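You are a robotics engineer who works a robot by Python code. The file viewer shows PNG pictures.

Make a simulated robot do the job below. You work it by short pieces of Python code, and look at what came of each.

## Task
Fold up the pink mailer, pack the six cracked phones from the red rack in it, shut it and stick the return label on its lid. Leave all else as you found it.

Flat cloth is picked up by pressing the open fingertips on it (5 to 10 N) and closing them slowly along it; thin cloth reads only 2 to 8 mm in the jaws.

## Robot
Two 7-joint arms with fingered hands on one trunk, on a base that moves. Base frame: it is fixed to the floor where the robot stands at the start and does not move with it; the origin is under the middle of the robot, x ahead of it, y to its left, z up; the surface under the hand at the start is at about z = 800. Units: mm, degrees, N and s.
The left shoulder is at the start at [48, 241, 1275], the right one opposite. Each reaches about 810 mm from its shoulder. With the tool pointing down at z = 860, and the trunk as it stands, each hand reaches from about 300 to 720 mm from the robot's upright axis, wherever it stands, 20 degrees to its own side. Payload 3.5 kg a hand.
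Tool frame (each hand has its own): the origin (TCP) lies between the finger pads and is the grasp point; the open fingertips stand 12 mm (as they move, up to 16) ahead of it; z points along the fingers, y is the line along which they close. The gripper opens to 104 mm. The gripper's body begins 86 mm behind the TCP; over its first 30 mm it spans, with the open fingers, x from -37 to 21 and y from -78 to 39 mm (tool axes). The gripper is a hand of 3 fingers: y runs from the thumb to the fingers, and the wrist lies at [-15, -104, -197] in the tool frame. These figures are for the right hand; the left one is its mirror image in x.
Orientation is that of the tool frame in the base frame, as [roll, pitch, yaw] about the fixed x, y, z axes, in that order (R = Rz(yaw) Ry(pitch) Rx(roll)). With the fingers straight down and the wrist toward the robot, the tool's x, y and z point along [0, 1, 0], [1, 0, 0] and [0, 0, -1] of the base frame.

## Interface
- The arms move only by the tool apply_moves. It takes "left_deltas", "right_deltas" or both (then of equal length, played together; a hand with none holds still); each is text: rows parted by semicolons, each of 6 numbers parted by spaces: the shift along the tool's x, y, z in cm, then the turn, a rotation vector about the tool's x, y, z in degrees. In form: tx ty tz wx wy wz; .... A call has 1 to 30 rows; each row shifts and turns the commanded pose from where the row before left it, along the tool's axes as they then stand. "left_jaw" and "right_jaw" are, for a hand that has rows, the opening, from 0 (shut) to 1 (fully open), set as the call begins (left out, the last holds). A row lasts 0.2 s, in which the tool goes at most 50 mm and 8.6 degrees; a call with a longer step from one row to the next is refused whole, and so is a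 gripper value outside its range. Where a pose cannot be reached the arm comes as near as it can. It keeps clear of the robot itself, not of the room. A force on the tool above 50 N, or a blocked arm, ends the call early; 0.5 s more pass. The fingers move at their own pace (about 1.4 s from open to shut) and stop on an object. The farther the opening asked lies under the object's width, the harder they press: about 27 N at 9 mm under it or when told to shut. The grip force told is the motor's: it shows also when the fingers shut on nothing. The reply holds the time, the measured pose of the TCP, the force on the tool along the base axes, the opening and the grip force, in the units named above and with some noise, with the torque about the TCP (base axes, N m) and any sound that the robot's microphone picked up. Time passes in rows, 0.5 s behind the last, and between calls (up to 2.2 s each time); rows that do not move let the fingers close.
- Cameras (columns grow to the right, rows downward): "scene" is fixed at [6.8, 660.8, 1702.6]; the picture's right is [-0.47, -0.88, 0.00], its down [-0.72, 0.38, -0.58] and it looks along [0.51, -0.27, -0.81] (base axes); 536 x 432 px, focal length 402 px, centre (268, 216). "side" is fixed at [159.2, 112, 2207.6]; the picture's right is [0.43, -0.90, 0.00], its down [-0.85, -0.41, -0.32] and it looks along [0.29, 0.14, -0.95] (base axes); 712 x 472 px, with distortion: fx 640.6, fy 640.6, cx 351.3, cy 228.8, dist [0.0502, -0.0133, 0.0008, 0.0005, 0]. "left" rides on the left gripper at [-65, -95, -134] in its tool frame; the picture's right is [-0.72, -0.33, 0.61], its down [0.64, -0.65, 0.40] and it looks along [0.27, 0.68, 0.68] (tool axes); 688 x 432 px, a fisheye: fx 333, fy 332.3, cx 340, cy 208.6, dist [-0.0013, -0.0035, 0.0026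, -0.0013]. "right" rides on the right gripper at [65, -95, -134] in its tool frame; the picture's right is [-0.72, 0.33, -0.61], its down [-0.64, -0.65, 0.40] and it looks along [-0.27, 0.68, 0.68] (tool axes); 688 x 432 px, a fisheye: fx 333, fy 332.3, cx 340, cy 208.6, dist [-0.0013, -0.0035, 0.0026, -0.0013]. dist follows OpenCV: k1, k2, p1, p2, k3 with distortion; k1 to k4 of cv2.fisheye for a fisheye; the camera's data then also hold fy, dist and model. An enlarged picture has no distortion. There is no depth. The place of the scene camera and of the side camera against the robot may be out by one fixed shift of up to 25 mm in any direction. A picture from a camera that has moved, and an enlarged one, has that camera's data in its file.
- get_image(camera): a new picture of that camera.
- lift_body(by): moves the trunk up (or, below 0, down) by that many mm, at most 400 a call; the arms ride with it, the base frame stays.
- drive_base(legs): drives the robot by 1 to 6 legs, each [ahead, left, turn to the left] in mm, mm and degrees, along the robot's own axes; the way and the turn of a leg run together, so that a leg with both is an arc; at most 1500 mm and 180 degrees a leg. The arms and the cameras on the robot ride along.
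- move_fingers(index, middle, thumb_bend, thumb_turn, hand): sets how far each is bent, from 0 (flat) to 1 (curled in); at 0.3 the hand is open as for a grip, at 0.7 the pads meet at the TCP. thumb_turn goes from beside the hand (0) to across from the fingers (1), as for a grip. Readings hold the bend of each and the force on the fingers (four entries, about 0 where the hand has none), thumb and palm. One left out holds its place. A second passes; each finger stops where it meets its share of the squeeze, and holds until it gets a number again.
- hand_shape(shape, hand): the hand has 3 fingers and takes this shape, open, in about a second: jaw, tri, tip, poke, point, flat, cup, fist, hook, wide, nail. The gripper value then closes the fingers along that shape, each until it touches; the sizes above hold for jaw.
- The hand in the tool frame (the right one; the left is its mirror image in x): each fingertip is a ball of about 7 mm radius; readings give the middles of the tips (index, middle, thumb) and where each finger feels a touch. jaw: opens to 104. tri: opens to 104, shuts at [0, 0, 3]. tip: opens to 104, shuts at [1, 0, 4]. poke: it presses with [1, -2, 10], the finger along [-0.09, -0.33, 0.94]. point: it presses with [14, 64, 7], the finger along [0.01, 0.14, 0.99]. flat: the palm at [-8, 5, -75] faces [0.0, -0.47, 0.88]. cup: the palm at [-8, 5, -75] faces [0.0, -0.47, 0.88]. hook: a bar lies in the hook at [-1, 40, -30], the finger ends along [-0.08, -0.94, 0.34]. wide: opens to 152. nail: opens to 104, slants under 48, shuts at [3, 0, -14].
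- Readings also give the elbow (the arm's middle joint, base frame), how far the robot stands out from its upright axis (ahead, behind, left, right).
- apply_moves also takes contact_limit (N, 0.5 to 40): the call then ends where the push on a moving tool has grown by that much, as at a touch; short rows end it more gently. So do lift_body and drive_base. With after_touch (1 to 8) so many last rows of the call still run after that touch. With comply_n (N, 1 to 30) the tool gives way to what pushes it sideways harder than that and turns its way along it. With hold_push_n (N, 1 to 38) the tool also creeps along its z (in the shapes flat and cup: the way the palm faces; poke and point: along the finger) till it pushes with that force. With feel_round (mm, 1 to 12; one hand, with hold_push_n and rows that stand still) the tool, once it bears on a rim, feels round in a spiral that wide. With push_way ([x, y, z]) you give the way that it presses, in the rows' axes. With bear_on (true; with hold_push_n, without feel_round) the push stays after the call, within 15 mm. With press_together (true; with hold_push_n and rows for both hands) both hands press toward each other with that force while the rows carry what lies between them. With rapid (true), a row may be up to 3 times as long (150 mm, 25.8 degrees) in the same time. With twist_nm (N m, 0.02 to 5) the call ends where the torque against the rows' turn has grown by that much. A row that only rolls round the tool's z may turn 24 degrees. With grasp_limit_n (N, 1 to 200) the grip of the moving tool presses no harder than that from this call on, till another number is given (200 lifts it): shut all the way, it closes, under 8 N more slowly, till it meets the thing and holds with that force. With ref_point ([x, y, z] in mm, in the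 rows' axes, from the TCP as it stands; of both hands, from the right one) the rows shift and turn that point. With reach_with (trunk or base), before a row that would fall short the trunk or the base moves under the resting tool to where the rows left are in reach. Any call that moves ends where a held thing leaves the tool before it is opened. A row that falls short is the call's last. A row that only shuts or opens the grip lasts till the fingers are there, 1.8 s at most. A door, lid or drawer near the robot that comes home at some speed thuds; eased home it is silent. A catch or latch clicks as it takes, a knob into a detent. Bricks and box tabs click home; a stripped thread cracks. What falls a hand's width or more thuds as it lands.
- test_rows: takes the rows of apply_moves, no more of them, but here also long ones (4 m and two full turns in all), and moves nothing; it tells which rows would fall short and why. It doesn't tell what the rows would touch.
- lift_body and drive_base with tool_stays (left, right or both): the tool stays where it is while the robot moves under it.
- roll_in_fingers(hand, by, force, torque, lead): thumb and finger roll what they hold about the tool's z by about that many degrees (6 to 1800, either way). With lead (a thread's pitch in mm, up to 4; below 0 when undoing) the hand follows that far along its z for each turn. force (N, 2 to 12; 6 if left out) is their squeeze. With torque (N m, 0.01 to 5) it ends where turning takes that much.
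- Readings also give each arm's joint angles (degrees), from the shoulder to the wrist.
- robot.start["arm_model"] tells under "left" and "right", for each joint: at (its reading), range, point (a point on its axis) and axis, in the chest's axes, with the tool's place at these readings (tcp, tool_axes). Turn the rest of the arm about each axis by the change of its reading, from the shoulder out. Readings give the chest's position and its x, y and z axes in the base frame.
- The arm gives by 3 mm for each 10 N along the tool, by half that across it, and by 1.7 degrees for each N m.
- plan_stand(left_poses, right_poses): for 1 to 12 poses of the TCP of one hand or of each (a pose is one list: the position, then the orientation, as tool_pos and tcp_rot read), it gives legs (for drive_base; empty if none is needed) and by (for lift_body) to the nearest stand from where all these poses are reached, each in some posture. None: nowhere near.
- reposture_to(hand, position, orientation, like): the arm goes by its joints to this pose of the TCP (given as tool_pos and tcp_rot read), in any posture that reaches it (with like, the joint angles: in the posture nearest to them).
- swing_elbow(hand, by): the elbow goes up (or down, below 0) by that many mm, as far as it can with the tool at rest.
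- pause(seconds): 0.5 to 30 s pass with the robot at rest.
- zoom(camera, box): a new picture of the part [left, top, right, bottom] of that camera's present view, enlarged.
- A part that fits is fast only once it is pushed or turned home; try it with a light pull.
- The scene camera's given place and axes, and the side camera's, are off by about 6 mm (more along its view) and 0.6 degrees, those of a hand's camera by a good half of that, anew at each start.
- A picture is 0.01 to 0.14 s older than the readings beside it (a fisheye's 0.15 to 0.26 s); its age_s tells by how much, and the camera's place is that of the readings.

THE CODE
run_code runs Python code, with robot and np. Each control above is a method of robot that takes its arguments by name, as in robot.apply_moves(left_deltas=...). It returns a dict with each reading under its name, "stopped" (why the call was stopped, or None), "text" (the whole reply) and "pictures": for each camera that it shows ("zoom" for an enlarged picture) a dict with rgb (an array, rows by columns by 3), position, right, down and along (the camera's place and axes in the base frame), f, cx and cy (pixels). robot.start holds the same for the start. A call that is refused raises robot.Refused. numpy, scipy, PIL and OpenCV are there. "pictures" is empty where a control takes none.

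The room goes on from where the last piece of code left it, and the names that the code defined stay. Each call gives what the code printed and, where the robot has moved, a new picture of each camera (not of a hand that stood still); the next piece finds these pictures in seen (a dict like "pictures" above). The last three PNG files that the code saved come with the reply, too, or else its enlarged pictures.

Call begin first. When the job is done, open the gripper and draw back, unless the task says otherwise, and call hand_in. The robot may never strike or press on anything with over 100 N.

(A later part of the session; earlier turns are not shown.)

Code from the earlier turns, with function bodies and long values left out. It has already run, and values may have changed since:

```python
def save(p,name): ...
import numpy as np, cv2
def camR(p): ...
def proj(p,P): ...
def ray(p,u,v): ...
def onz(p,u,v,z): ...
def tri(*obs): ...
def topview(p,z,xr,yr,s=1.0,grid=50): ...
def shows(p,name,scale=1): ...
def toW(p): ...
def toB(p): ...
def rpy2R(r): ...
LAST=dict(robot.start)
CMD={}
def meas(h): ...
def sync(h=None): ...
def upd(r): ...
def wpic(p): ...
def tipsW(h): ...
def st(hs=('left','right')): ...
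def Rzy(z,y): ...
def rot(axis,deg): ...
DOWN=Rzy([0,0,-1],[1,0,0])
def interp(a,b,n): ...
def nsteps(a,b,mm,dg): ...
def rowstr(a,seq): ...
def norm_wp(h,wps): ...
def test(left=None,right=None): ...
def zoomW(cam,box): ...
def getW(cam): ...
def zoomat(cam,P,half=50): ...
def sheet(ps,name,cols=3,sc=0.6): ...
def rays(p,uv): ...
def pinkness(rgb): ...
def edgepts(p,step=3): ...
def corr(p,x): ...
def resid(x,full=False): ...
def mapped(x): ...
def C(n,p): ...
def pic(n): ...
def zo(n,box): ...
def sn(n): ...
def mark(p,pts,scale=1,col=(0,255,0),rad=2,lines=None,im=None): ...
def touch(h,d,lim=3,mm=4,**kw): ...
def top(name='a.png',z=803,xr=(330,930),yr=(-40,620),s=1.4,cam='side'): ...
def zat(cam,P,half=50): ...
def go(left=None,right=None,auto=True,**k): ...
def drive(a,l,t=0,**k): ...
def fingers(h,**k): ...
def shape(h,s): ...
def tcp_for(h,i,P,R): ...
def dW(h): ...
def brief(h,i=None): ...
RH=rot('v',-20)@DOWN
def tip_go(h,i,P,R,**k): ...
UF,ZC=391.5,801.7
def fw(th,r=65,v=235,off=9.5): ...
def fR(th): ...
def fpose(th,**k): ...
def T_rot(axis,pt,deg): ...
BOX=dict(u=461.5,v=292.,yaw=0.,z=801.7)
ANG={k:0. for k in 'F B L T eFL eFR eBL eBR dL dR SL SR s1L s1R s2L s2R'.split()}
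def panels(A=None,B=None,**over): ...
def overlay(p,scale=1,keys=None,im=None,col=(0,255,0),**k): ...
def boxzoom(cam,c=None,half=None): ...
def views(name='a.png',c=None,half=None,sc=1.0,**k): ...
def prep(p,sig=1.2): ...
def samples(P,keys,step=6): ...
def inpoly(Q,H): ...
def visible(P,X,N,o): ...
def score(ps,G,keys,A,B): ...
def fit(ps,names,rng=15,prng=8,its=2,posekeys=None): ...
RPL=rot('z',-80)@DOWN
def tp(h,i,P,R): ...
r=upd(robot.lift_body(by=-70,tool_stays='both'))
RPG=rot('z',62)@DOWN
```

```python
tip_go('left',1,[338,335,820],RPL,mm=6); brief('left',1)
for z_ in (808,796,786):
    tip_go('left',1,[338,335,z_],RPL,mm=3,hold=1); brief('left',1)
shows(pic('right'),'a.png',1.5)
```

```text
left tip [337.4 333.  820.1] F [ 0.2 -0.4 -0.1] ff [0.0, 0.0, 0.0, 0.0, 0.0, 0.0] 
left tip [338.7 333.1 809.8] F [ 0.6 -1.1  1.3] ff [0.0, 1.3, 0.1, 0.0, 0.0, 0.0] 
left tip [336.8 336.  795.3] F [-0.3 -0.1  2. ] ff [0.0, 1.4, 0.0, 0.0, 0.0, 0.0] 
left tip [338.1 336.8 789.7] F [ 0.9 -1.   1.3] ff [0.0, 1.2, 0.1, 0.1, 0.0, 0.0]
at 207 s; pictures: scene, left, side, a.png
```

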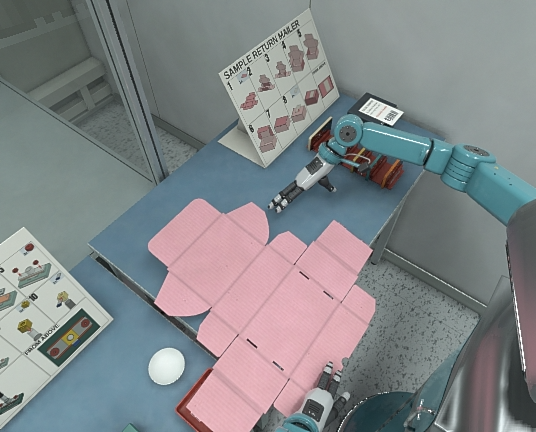

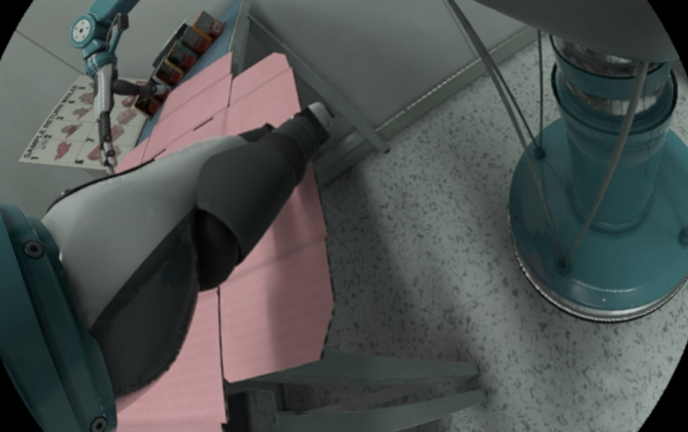

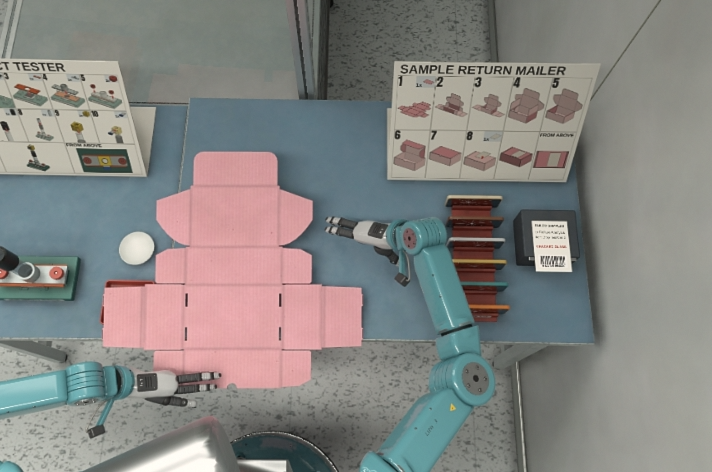

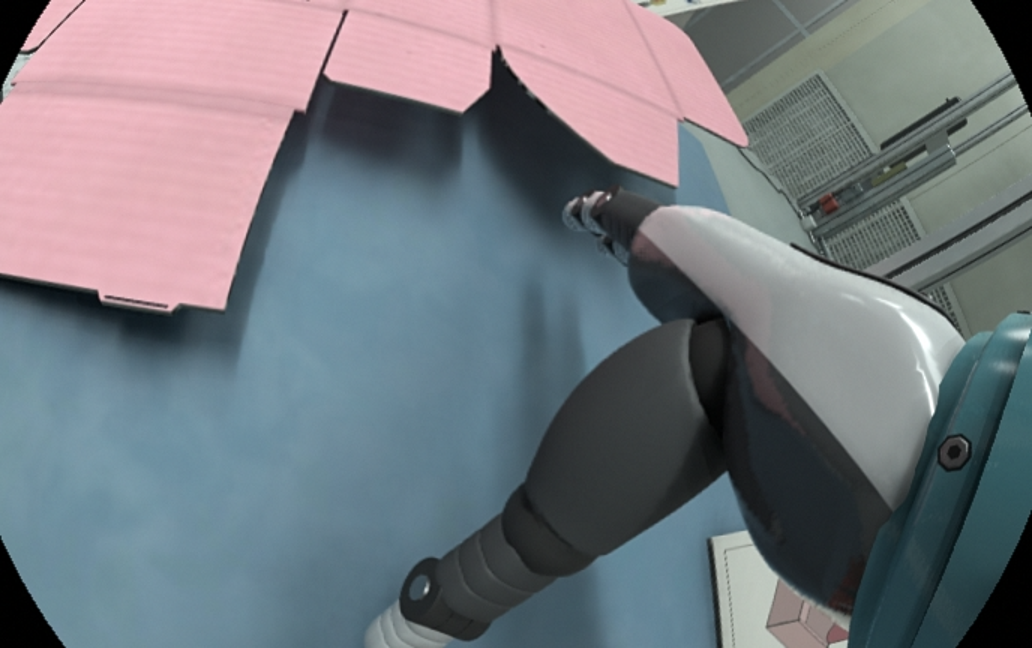

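```python
pr_=pic('right'); ps_=pic('side'); pc_=pic('scene')
print(tri((pr_,614/1.5,161/1.5),(ps_,313,221),(pc_,269,228)))
print(tri((pr_,678/1.5,186/1.5),(ps_,313.5,201),(pc_,252,202)))
```

```text
(array([658.8, 142.7, 857.5]), [15.72730115871929, 12.36598112005877, 26.603228486181013])
(array([707.4, 135. , 880.7]), [1.1333681985631923, 1.1891479270531056, 0.1269230820336538])
at 207 s; pictures: none, as the robot has not moved
```

```python
go(right=[tp('right',1,[675,104,830],RPG),tp('right',1,[714,178,830],RPG)],mm=10); brief('right',1)
tip_go('left',1,[338,335,830],RPL,mm=4); brief('right',1)
RHL=rot('z',-35)@rot('v',-5)@DOWN
test(left=[tp('left',1,[420,320,880],rot('z',-60)@DOWN),tp('left',1,[487,290,860],RHL),tp('left',1,[487,290,808],RHL)])
go(left=[tp('left',1,[345,335,850],RPL),tp('left',1,[420,320,880],rot('z',-60)@DOWN),tp('left',1,[487,290,850],RHL)])
tip_go('left',1,[487,290,816],RHL,mm=4); st()
```

```text
right tip [714.5 175.7 831. ] F [-1.  -0.2  0.3] ff [0.1, 0.0, 0.0, 0.0, 0.1, 0.0] 
right tip [714.5 176.1 830.7] F [ 0.5 -0.  -0.4] ff [0.4, 0.0, 0.1, 0.1, 0.0, 0.1] 
left hand would fall short: row 1 (row 1: joint 4 at its end (1 is at the shoulder); short by 43.0 mm and 12.0 degrees; another posture of the arm reaches the last pose; with reach_with the robot looks for a place from which the rows are in reach)
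left fingertips at the last pose, as now bent (base frame): [[306.0, 447.0, 811.0], [320.0, 467.0, 807.0], [260.0, 426.0, 831.0]]
>> left hand out of reach, approached as far as the arm can: row 3 (row 3: joint 4 at its end (1 is at the shoulder); short by 18.0 mm and 7.0 degrees) | 
dev left [-64.7  86.3  16.9]
dev left [2.7 0.7 1.8]
left p [397.9 340.8 789.7] z [0.08, -0.06, -1.0] y [0.82, -0.56, 0.1] F [-0.3 -0.2 -0.1] w 96.1 gf 0.1 ff [0.0, 0.1, 0.1, 0.0, 0.1, 0.0] flat
   tips [[468.5, 279.2, 823.7], [489.9, 291.8, 818.8], [418.3, 278.4, 842.6]] q [64.8, 41.6, -88.4, 135.5, 17.2, -71.5, 63.4] elb [292.3 701.  976.4]
right p [654.3  87.3 809.9] z [0.0, 0.0, -1.0] y [0.47, 0.88, 0.0] F [-0.2 -0.6 -0.6] w 160.2 gf 0.1 ff [0.0, 0.0, 0.0, 0.0, 0.1, 0.0] fingers
   tips [[688.9, 177.4, 834.3], [714.5, 176.3, 830.9], [616.1, 19.3, 817.7]] q [75.2, 29.2, -57.9, 56.0, 87.7, -65.0, -48.1] elb [ 347.2  -84.  1012.7]
t 219.4 stopped None
at 219 s; pictures: scene, right, left, side
```

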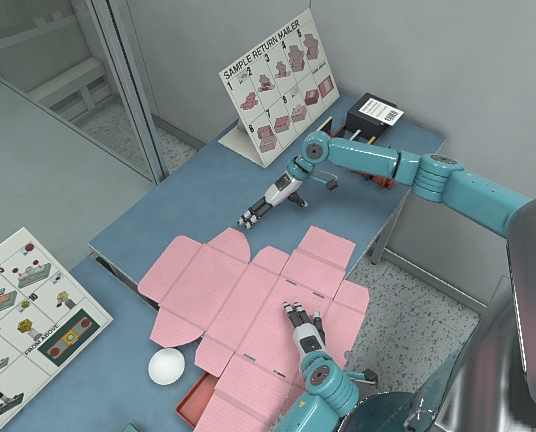

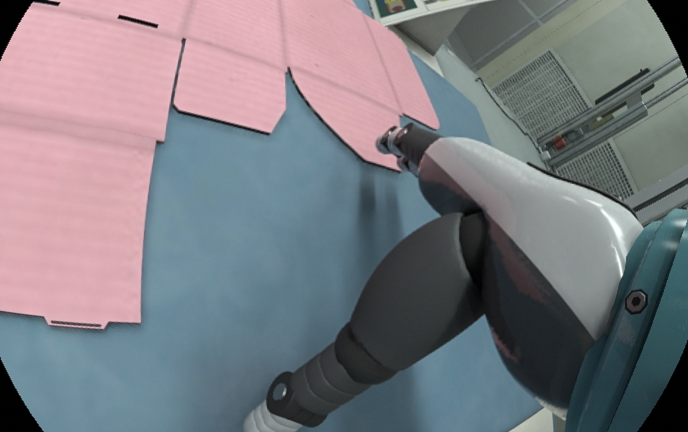

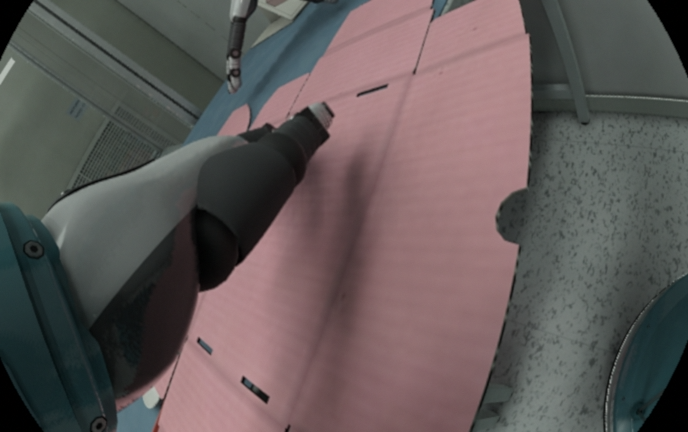

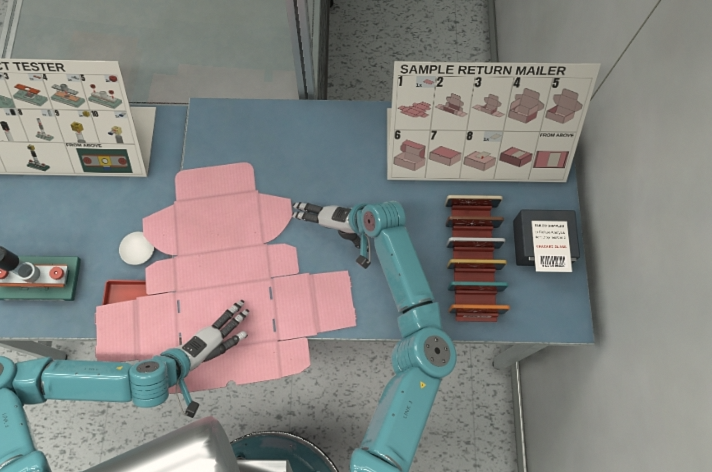

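```python
_go3=go
class Short(Exception): pass
def go(left=None,right=None,strict=True,**k):
    r=_go3(left=left,right=right,**k)
    if 'out of reach' in r['text'] or 'fall short' in r['text']:
        sync()
        if strict: raise Short(r['text'][-400:])
    return r
BOX.update(u=470,v=318,yaw=8); ANG['F']=9
a,b=boxzoom('side',[520,320,820],120),boxzoom('scene',[520,320,820],120); fit([a,b],['u','v','yaw','u','v','yaw','u','v'],prng=12,its=3); views(c=[520,320,820],half=120,sc=1.2);
```

```text
{'u': 461.4, 'v': 325.9, 'yaw': 8.8, 'z': 801.7} {'F': 9}
at 219 s; pictures: a.png
```

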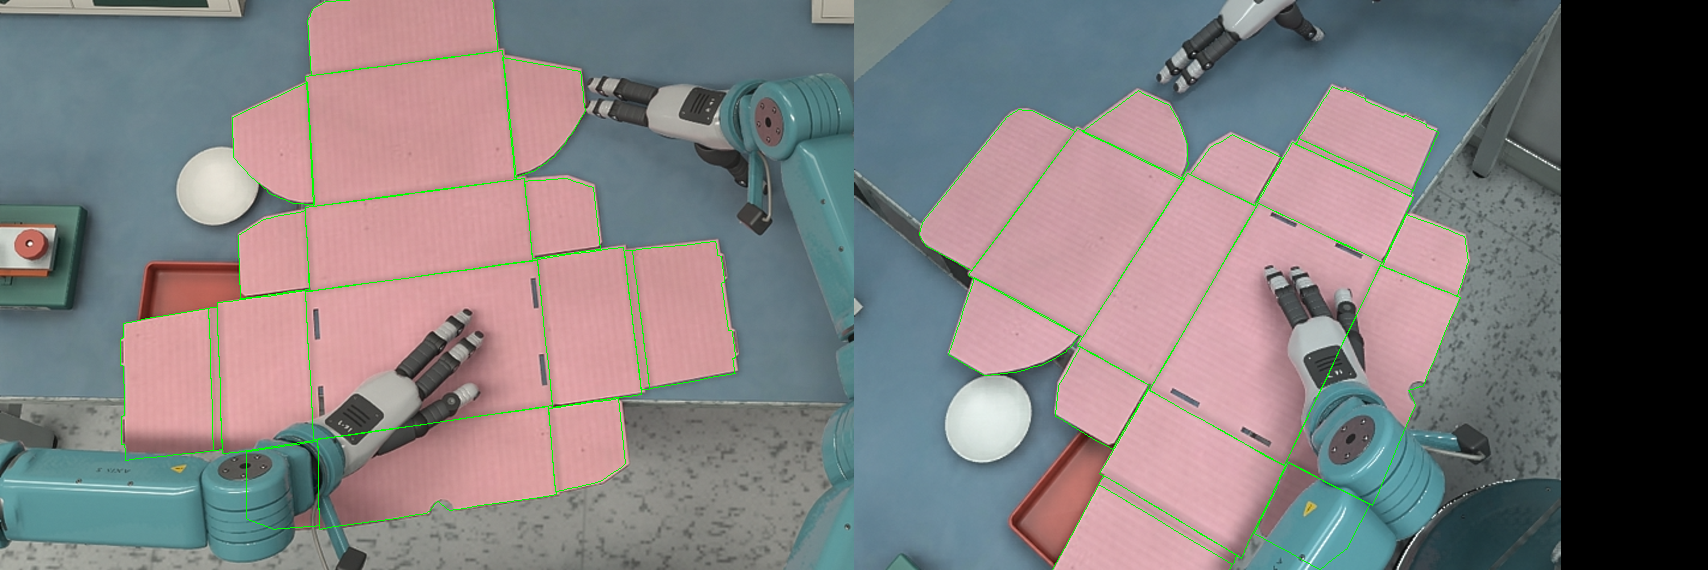

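```python
go(right=tp('right',1,[640,70,870],RPG))
tip_go('left',1,[520,330,860],RHL)
go(left=([560,450,880],RH)); shape('left','poke'); upd(robot.pause(seconds=1))
P=panels(); e=(P['dL'][4]+P['dL'][5])/2; print(e,LAST['left_fingertips'])
tip_go('left',0,[e[0]+4,e[1]+16,850],RH); tip_go('left',0,[e[0]+4,e[1]+16,805],RH,mm=6); st('left')
tip_go('left',0,[698,476,805],RH,mm=4); brief('left',0)
go(left=[tp('left',0,[698,484,810],RH),tp('left',0,[640,500,900],RH)])
BOX.update(u=463,v=303,yaw=0.5)
a,b=boxzoom('side',[520,320,820],120),boxzoom('scene',[520,320,820],120); fit([a,b],['u','v','yaw','u','v','yaw','u','v'],prng=12,its=3); views(c=[520,320,820],half=120,sc=1.2);
```

```text
dev left [-1.9  3.  -0.5]
left poke [0.69, 0.91, 1.0, 0.95] [[-1.7, 4.1, 3.5], [8.9, -2.7, -45.2], [-10.2, 1.4, -38.9]]
[667.2 532.  801.7] [[-1.7, 0.1, 2.6], [9.0, -4.9, -47.3], [-5.5, -2.6, -40.5]]
left p [670.7 548.7 807.1] z [0.35, -0.0, -0.94] y [0.94, 0.0, 0.35] F [ 0.4 -0.7  0.5] w 0.0 gf 0.1 ff [0.0, 0.0, 0.1, 0.1, 0.0, 0.0] poke
   tips [[671.7, 547.0, 804.7], [649.7, 557.8, 849.7], [654.2, 543.2, 844.2]] q [68.6, 48.4, -74.5, 92.7, 15.6, -46.5, 69.0] elb [ 284.2  732.1 1008.2]
t 228.8 stopped None
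left tip [698.8 477.9 804.2] F [-0.1  0.8  1.3] ff [0.2, 0.1, 0.1, 0.0, 0.0, 0.1] 
dev left [ 0.6 -3.5 -2.3]
{'u': 449.9, 'v': 309.6, 'yaw': -1.5, 'z': 801.7} {'F': 9}
at 234 s; pictures: scene, right, left, side, a.png
```

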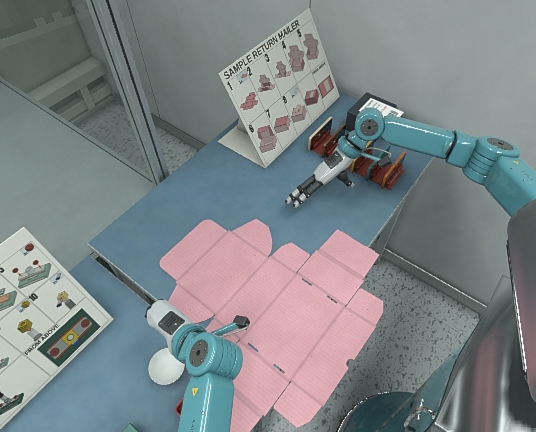

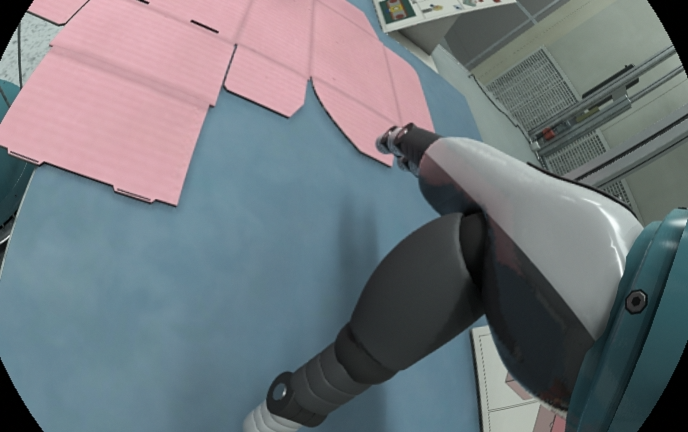

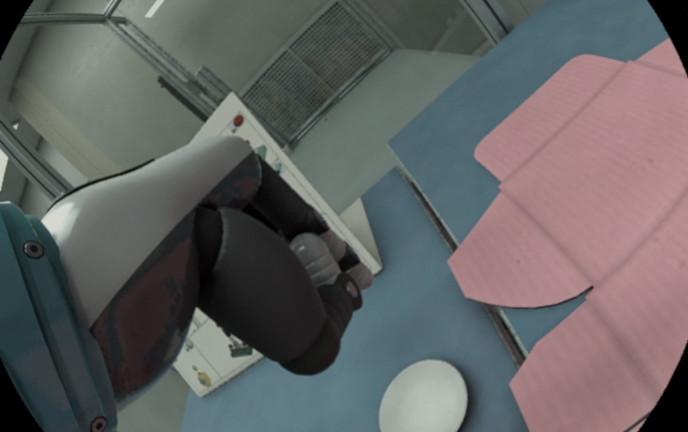

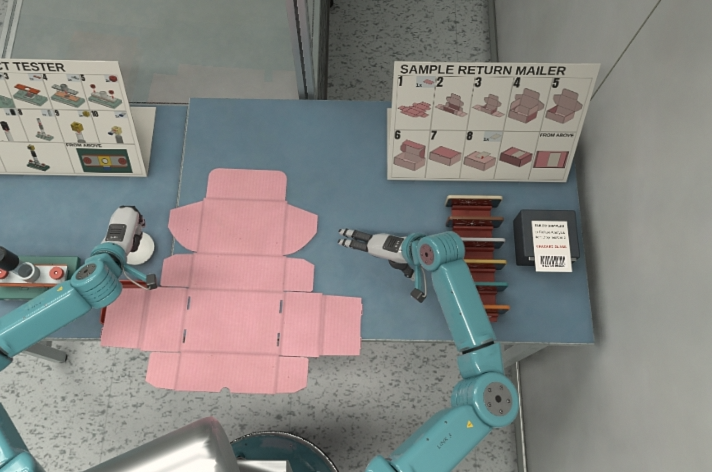

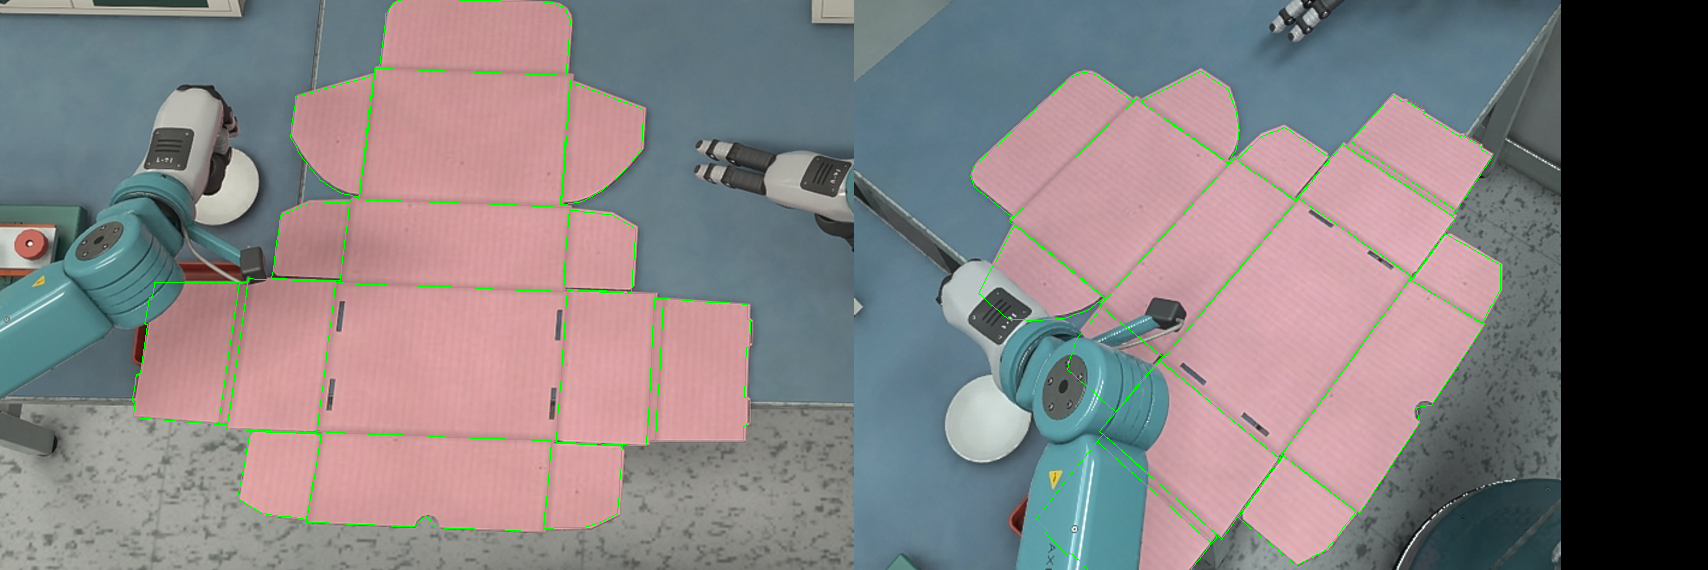

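```python
go(left=([520,380,900],rot('z',-25)@DOWN))
shape('left','flat'); fingers('left',thumb_bend=0.0); upd(robot.pause(seconds=1.5)); fingers('left',thumb_turn=1.0); upd(robot.pause(seconds=1.5)); print(LAST['left_fingertips'])
def RLt(t): return rot('z',-25)@rot('v',-t)@DOWN
test(left=[tp('left',2,[330,345,850],RLt(10)),tp('left',2,[330,345,788],RLt(10)),tp('left',1,[497,275,808],RLt(-4))])
tip_go('left',2,[330,345,850],RLt(10)); tip_go('left',2,[330,345,818],RLt(10),mm=8); st('left')
for z_ in (802,792):
    tip_go('left',2,[330,345,z_],RLt(10),mm=3,hold=1); brief('left',2)
pr_=pic('right'); shows(pr_,'a.png',1.5)
```

```text
dev left [0.6 4.9 1.7]
left flat [0.03, 0.03, 0.34, 0.24] [[-9.6, 92.4, -18.8], [11.7, 101.7, -14.7], [-43.9, 53.2, -44.7]]
left [0.05, 0.01, 0.33, 0.09] [[-10.9, 89.6, -16.6], [10.4, 106.2, -17.9], [-106.7, -20.0, -69.7]]
left [0.05, 0.01, 0.1, 0.44] [[-10.9, 89.6, -16.6], [10.4, 106.2, -17.9], [-77.1, -68.3, -34.1]]
[[-10.4, 90.3, -17.8], [10.4, 106.2, -17.9], [-3.1, -77.5, -6.7]]
every row is in reach
left fingertips at the last pose, as now bent (base frame): [[319.0, 439.0, 812.0], [335.0, 461.0, 812.0], [150.0, 447.0, 814.0]]
left p [402.  313.1 822.9] z [0.16, -0.07, -0.98] y [0.89, -0.41, 0.17] F [-0.9 -0.3  1. ] w 154.1 gf 0.0 ff [0.0, 0.0, 0.0, 0.0, 0.2, 0.0] fingers
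   tips [[475.6, 267.8, 856.1], [498.5, 280.1, 859.0], [330.4, 342.8, 816.0]] q [69.9, 32.3, -91.2, 137.7, 12.4, -86.9, 77.2] elb [326.4 662.3 978.4]
t 245.3 stopped None
left tip [336.8 352.4 804.2] F [-0.1 -1.2  1.3] ff [0.0, 0.1, 0.0, 0.0, 1.2, 0.0] 
left tip [327.5 341.9 790.3] F [-1.   0.1  0.7] ff [0.0, 0.0, 0.0, 0.0, 1.0, 0.0]
at 249 s; pictures: scene, left, side, a.png
```

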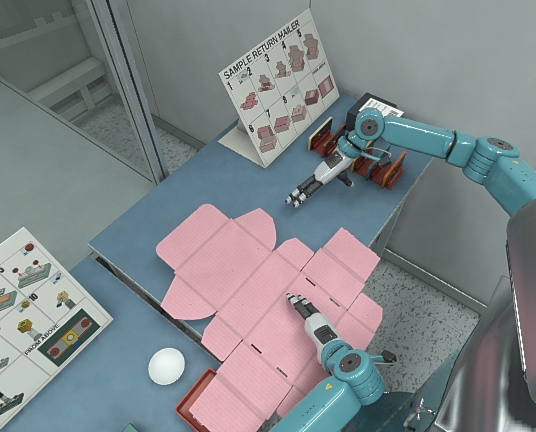

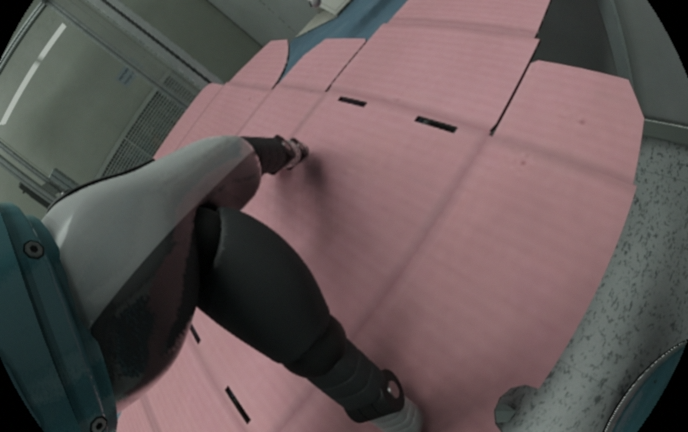

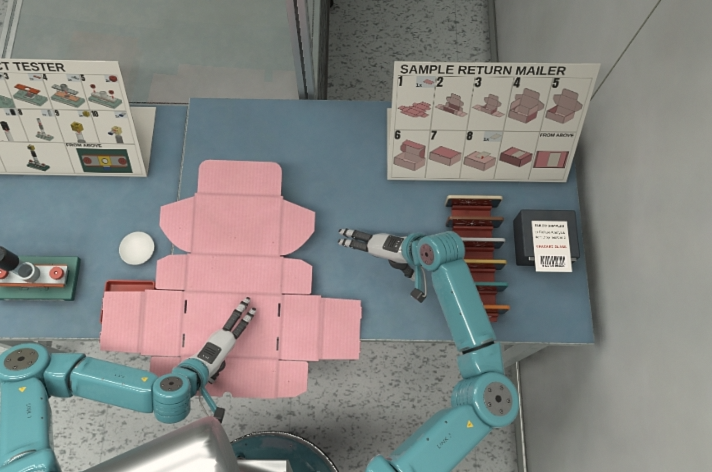

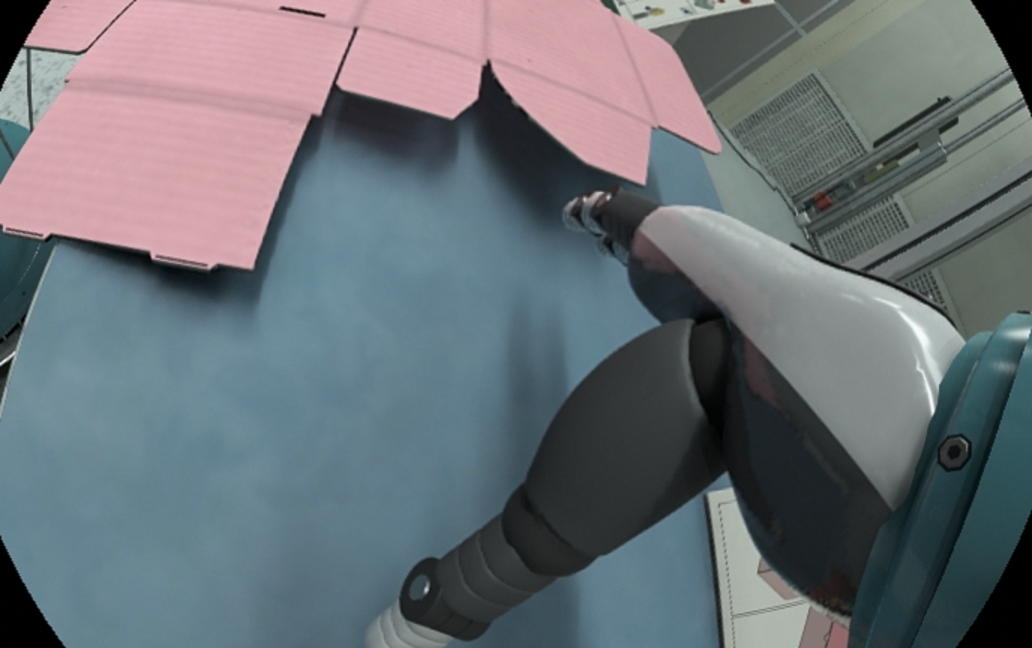

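```python
ps_=pic('side'); pc_=pic('scene')
print(tri((pr_,646/1.5,184/1.5),(ps_,315.5,211),(pc_,259,208)))
print(tri((pr_,587/1.5,165/1.5),(ps_,314.5,231),(pc_,272.5,218)))
print('side wall back corner',tri((pr_,320/1.5,115/1.5),(ps_,320,295.5)))
print(onz(ps_,280,356,795))
```

```text
(array([686. , 132.5, 872.7]), [1.889328682438767, 3.4193217184573337, 2.171928564152905])
(array([643.4, 132.1, 862.7]), [1.0000636692064901, 1.271519827175628, 1.535302040643578])
side wall back corner (array([505. , 116.1, 829.3]), [0.07690913811139187, 0.07690913811122793])
[377.3 201.3 795. ]
at 249 s; pictures: none, as the robot has not moved
```

```python
go(right=[tp('right',1,[652,100,828],RPG),tp('right',1,[690,170,828],RPG)],mm=12); brief('right',1)
pm=tipsW('left')[1]; print(pm)
go(left=tp('left',1,[pm[0]+1,pm[1],808],RLt(-3)),mm=5,dg=3,hold=1); st('left')
go(left=CMD['left'],hold=6,hold_push_n=10,push_way=dW('left'),auto=False); st()
```

```text
right tip [689.2 170.6 827.1] F [ 0.6  0.7 -0.3] ff [0.0, 0.0, 0.0, 0.1, 0.0, 0.1] 
[490.4 273.7 833.6]
left p [391.8 308.6 797.2] z [-0.04, 0.02, -1.0] y [0.91, -0.42, -0.04] F [-0.2 -0.   2.6] w 155.0 gf 1.4 ff [1.0, 1.6, 0.1, 0.0, 0.3, 0.0] fingers
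   tips [[471.4, 259.5, 811.6], [493.7, 271.7, 813.2], [324.9, 345.8, 807.3]] q [70.6, 28.2, -89.0, 130.5, 26.9, -87.5, 74.0] elb [334.3 643.3 979.5]
t 253.7 stopped None
left p [391.5 309.1 793.7] z [-0.03, 0.01, -1.0] y [0.91, -0.42, -0.03] F [-1.3  0.7  9.3] w 155.4 gf 5.0 ff [3.2, 3.2, 0.1, 0.0, 3.1, 0.0] fingers
   tips [[471.1, 261.2, 810.9], [493.3, 273.5, 811.5], [324.0, 346.5, 804.9]] q [70.0, 28.2, -89.4, 130.4, 25.6, -87.2, 74.4] elb [335.3 643.6 975.9]
right p [628.7  81.2 806.3] z [-0.0, -0.0, -1.0] y [0.46, 0.89, -0.0] F [ 0.  -0.2 -1.1] w 159.6 gf 0.5 ff [0.9, 0.1, 0.1, 0.0, 0.0, 0.0] fingers
   tips [[662.0, 171.0, 829.9], [688.7, 170.4, 826.9], [590.8, 13.0, 814.4]] q [71.6, 34.7, -57.6, 66.6, 86.5, -64.1, -43.3] elb [ 331.2 -104.2 1005.1]
t 255.2 stopped None
at 255 s; pictures: scene, right, left, side
```

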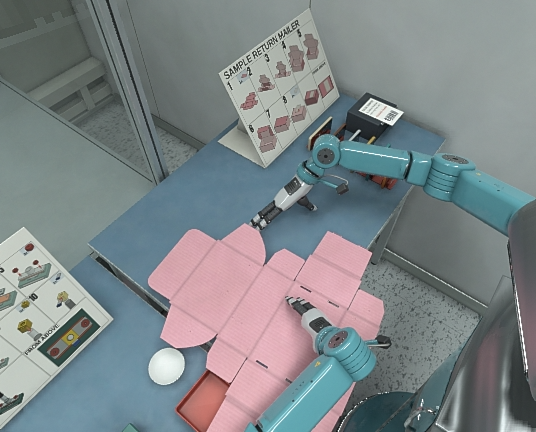

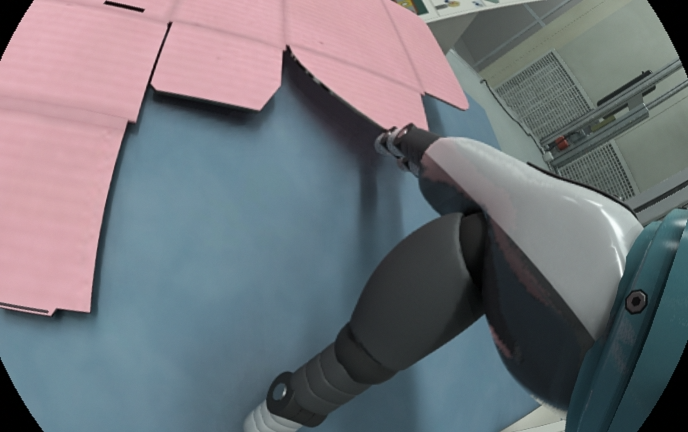

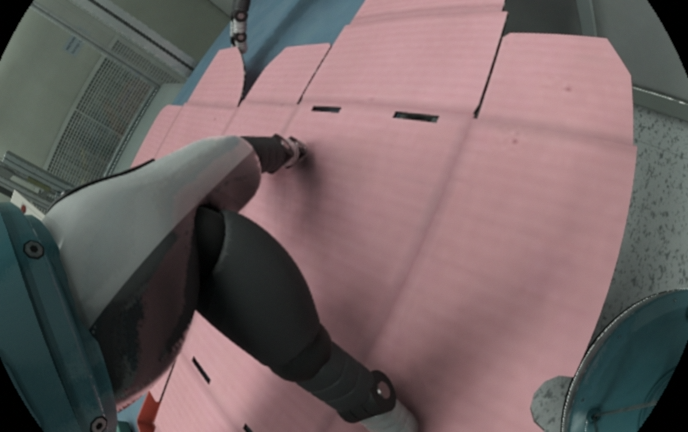

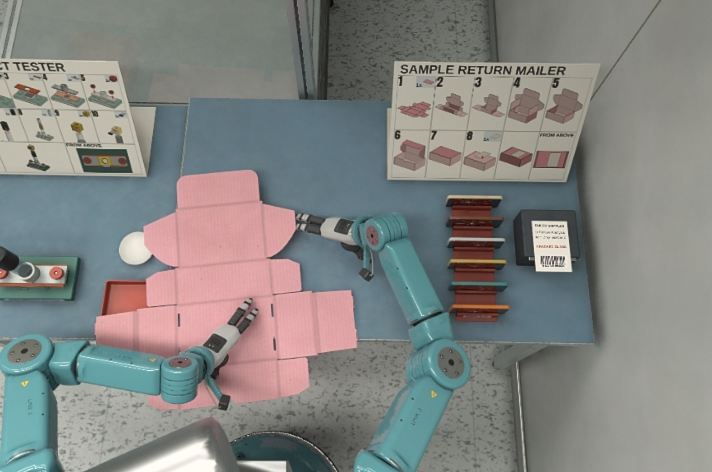

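```python
BOX.update(u=435,v=322,yaw=6); ANG.update(F=0,B=10)
a,b=boxzoom('side',[500,320,820],120),boxzoom('scene',[500,320,820],120); pr_=pic('right'); pl_=pic('left')
PK=['base','SL','SR','s2L','s2R']
fit([a,b,pr_],['u','v','yaw','u','v','yaw','B','L','F'],prng=12,rng=8,its=3,posekeys=PK); views(c=[500,320,820],half=120,sc=1.2)
sheet([np.array(overlay(pl_)),np.array(overlay(pr_))],'b.png',2,1)
```

```text
{'u': 430.1, 'v': 318.1, 'yaw': 6.0, 'z': 801.7} {'F': -1.7, 'B': 9.4, 'L': -0.2}
at 255 s; pictures: a.png, b.png
```

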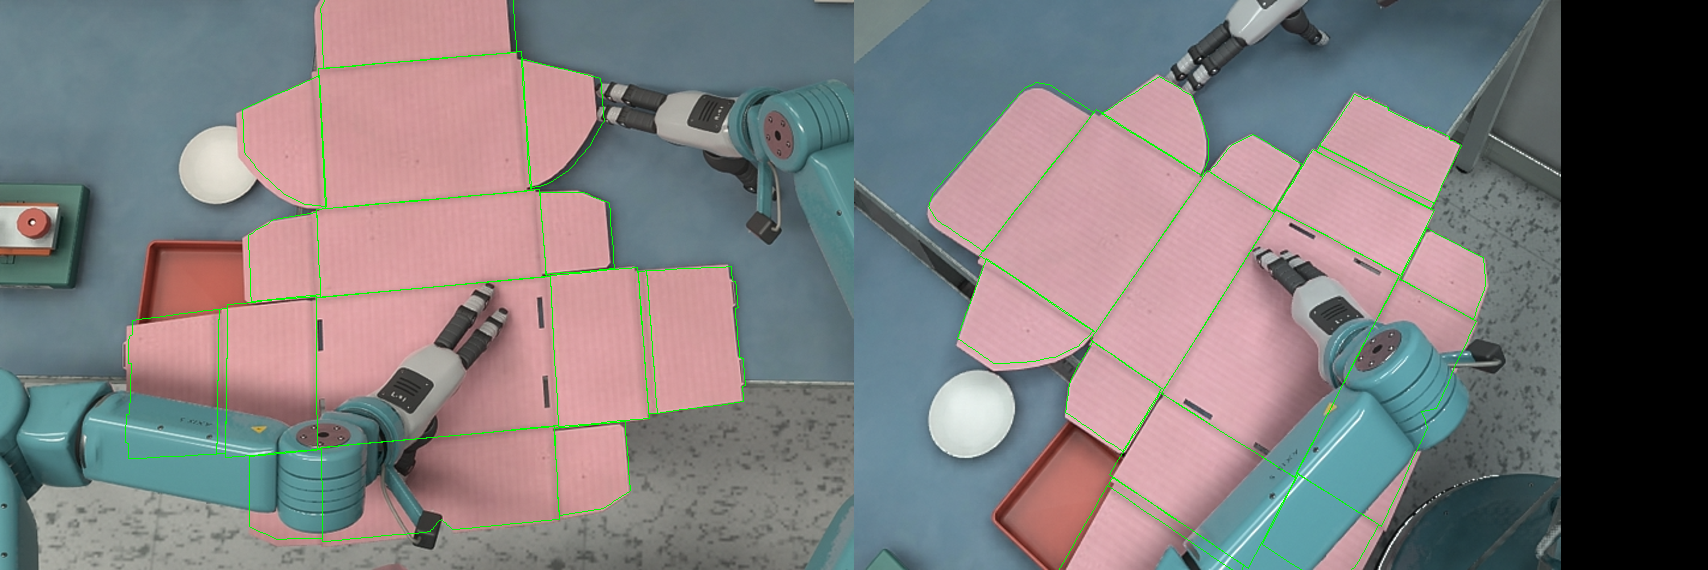

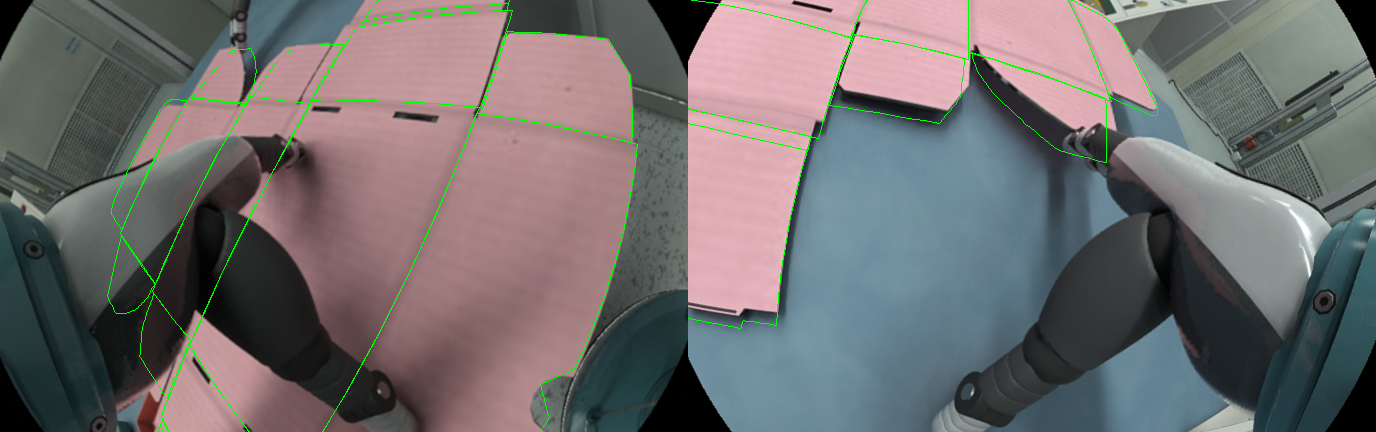

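```python
def bw(p): 
    q=rot('z',BOX['yaw'])@np.array([p[0],p[1],0.]); return np.array([BOX['u']+q[0],BOX['v']+q[1],p[2]])
def bR(): return rot('z',BOX['yaw'])
def wb(P):
    q=bR().T@np.array([P[0]-BOX['u'],P[1]-BOX['v'],0.]); return np.array([q[0],q[1],P[2]])
def pivot(h,P,R):
    p0,R0=CMD[h]; return (P+R@R0.T@(p0-P),R)
pm=tipsW('left')[:2].mean(0)
pv=pivot('left',pm,RLt(-10)); go(left=(pv[0]+[0,0,-2.5],pv[1]),dg=2,auto=False)
go(left=CMD['left'],hold=6,hold_push_n=12,push_way=dW('left'),bear_on=True,auto=False); st('left')
TI=np.array([12.4,96.0,-24.6])
def peg(th,r=168,dv=-125,yaw=None):
    t=np.radians(th); R=rot('z',yaw if yaw is not None else np.interp(th,[20,80],[62,80]))@DOWN
    return (bw([70+r*np.cos(t)+9*np.sin(t),dv,ZC+r*np.sin(t)-9*np.cos(t)])-R@TI,R)
for th in (20,35,50):
    go(right=peg(th),mm=7,hold=1); brief('right',0); brief('left',1)
ANG.update(B=48,L=5,dR=20,F=9)
a,b=boxzoom('side',[500,320,850],120),boxzoom('scene',[500,320,850],120); pr_=pic('right')
fit([a,b,pr_],['u','v','yaw','B','L','dR','B','L','dR'],prng=8,rng=15,its=3,posekeys=PK); views(c=[500,320,850],half=120,sc=1.2);
```

```text
>> stopped in row 5 (left hand): the held thing left the tool; the commanded pose is now the measured one
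left p [392.2 309.  796.6] z [-0.07, 0.04, -1.0] y [0.9, -0.43, -0.08] F [-3.   0.9 10. ] w 156.0 gf 4.9 ff [5.3, 3.4, 0.0, 0.0, 1.6, 0.0] fingers
   tips [[473.2, 259.4, 809.2], [495.5, 271.4, 809.1], [331.7, 355.5, 812.0]] q [70.7, 27.4, -87.9, 128.9, 30.2, -87.8, 72.4] elb [339.4 637.4 979.7]
t 258.4 stopped None
>> stopped in row 8 (left hand): the held thing left the tool; the commanded pose is now the measured one
right tip [671.9 207.2 846.7] F [ 0.3 -0.7 -0.5] ff [1.2, 0.0, 0.0, 0.1, 0.0, 0.1] stopped in row 8 (left hand): the held thing left the tool; the commanded pose is now the measured one
left tip [497.3 272.8 807.3] F [-1.1  2.9  9.6] ff [5.8, 4.2, 0.0, 0.1, 0.2, 0.0] stopped in row 8 (left hand): the held thing left the tool; the commanded pose is now the measured one
right tip [656.1 215.  890.5] F [ 0.6 -1.3 -0.8] ff [1.1, 0.0, 0.0, 0.0, 0.0, 0.0] 
left tip [497.1 272.5 807.1] F [-1.   4.3 11.6] ff [5.9, 4.0, 0.1, 0.0, 1.3, 0.0] 
>> stopped in row 2 (left hand): the held thing left the tool; the commanded pose is now the measured one
right tip [655.3 216.4 891.7] F [ 0.1 -0.   0. ] ff [0.0, 0.0, 0.0, 0.0, 0.0, 0.0] stopped in row 2 (left hand): the held thing left the tool; the commanded pose is now the measured one
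left tip [497.1 272.9 807.8] F [-1.   2.3  9.7] ff [6.1, 4.1, 0.0, 0.0, 0.0, 0.0] stopped in row 2 (left hand): the held thing left the tool; the commanded pose is now the measured one
{'u': 436.3, 'v': 322.4, 'yaw': 7.7, 'z': 801.7} {'F': 9, 'B': 48.1, 'L': 7.0, 'dR': 26.0}
at 263 s; pictures: scene, right, side, a.png
```

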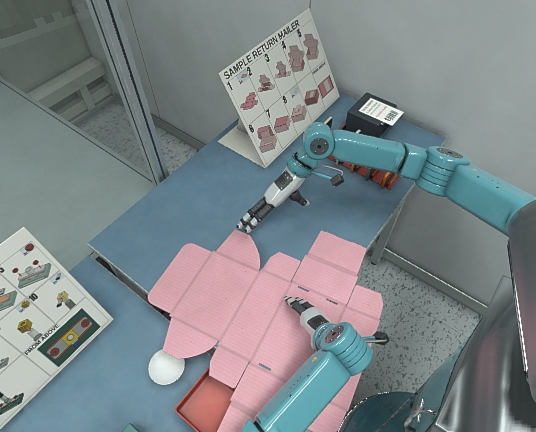

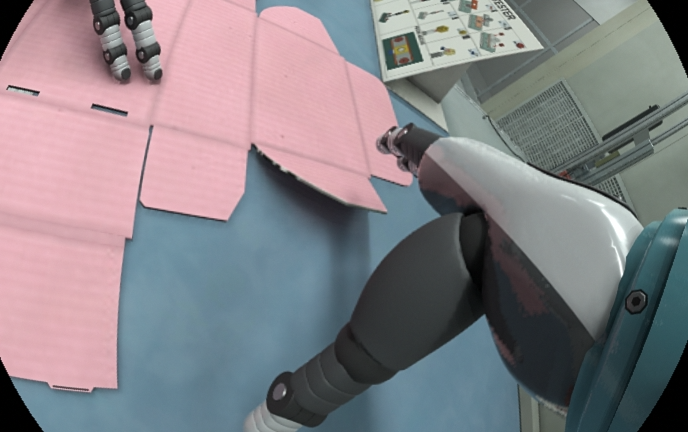

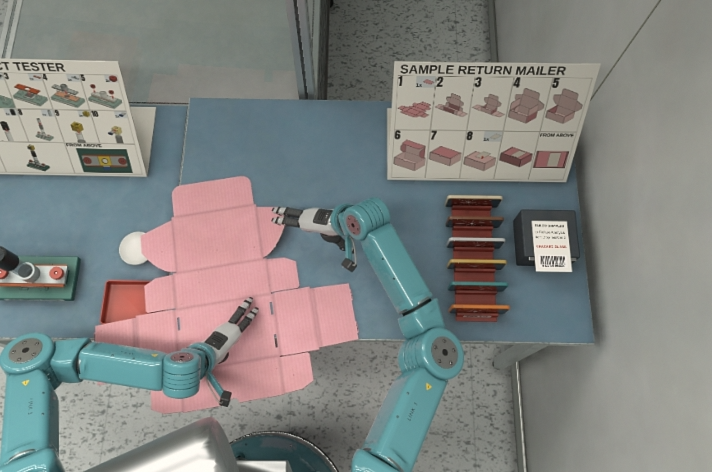

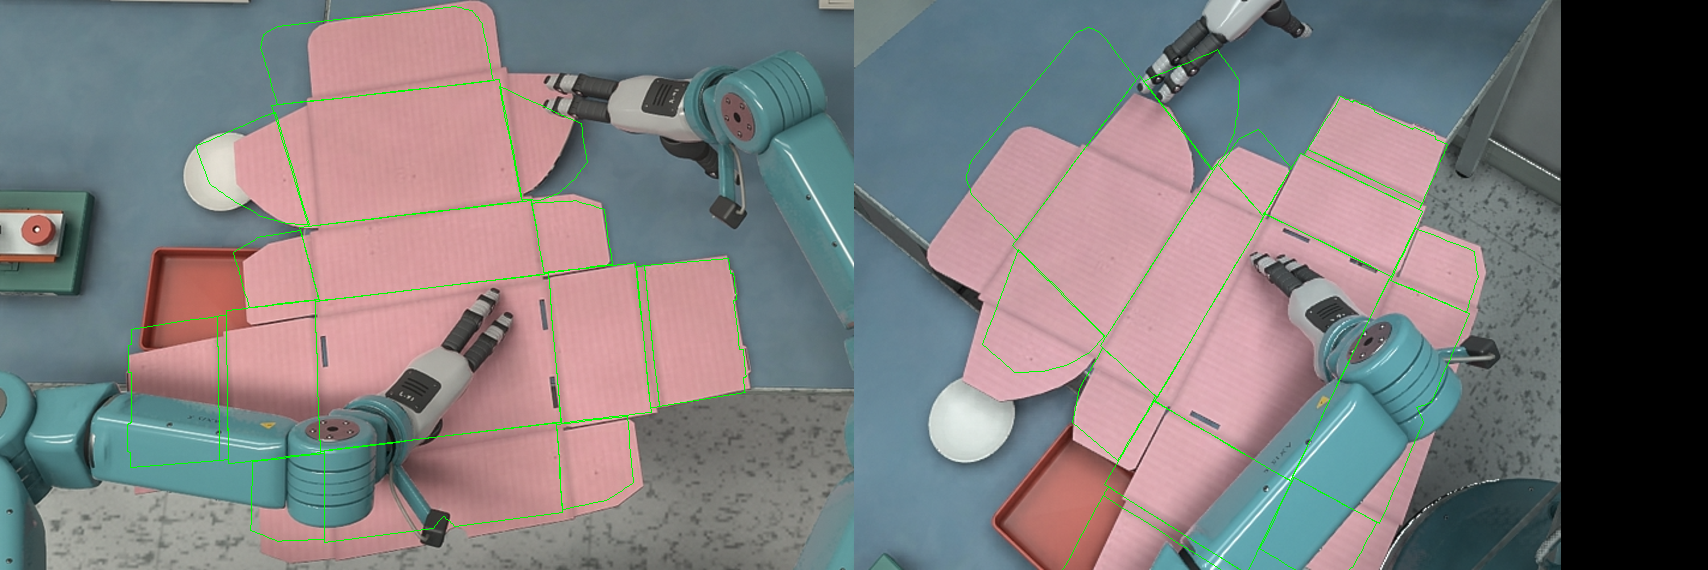

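```python
go(right=(meas('right')[0]+[-30,-70,30],None))
for k in range(3):
    p=meas('left')[0]; sync('left'); r=go(left=(p+[0,0,15],None),mm=5)
    if r['stopped'] is None: break
go(left=([500,430,880],RH)); shape('left','poke'); shape('right','poke')
go(left=([450,540,880],RH),right=([450,60,900],RH))
BOX.update(u=428,v=320,yaw=10); ANG.update(F=5,B=0,L=0,dR=30)
a,b=boxzoom('side',[500,320,820],120),boxzoom('scene',[500,320,820],120)
fit([a,b],['u','v','yaw','u','v','yaw','u','v','dR','F'],prng=10,rng=15,its=3); views(c=[500,320,820],half=120,sc=1.2); st()
```

```text
dev right [1.3 0.4 2.8]
dev left [-0.6  2.3 -7.7]
left poke [0.51, 0.91, 0.0, 1.0] [[0.7, 24.2, 6.4], [9.1, -3.2, -45.4], [-12.1, 20.7, -10.5]]
right poke [0.51, 0.9, 0.0, 1.0] [[-2.0, 24.1, 7.2], [-9.0, -2.5, -42.0], [14.9, 24.4, -12.7]]
>> left hand out of reach, approached as far as the arm can: row 6 (row 6: joint 4 at its end (1 is at the shoulder); short by 14.0 mm and 0.0 degrees) | 
dev left [ 27.  -56.4  -0.2]
dev right [59.4 -3.4 -2.1]
Traceback (most recent call last):
  File "code54", line 7, in <module>
    go(left=([450,540,880],RH),right=([450,60,900],RH))
    ~~^^^^^^^^^^^^^^^^^^^^^^^^^^^^^^^^^^^^^^^^^^^^^^^^^
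  File "code47", line 8, in go
    if strict: raise Short(r['text'][-400:])
               ^^^^^^^^^^^^^^^^^^^^^^^^^^^^^
Short: 19.2, 1034.9]
left joints allow a turn about the tool's z of: [290.0, -30.0]
right joints allow a turn about the tool's z of: [120.0, -210.0]
trunk travel left (down, up): [-220.0, 534.0]
robot x, y, heading: [-113.3, 260.5, 24.8]
stands out: [545.0, 240.0, 551.0, 582.0]
chest position: [-50.9, 290.5, 1126.0]
chest axes: [[0.8901, 0.4092, -0.2007], [-0.4177, 0.9086, 0.0], [0.1823, 0.0838, 0.9797]]
at 271 s; pictures: scene, right, left, side
```

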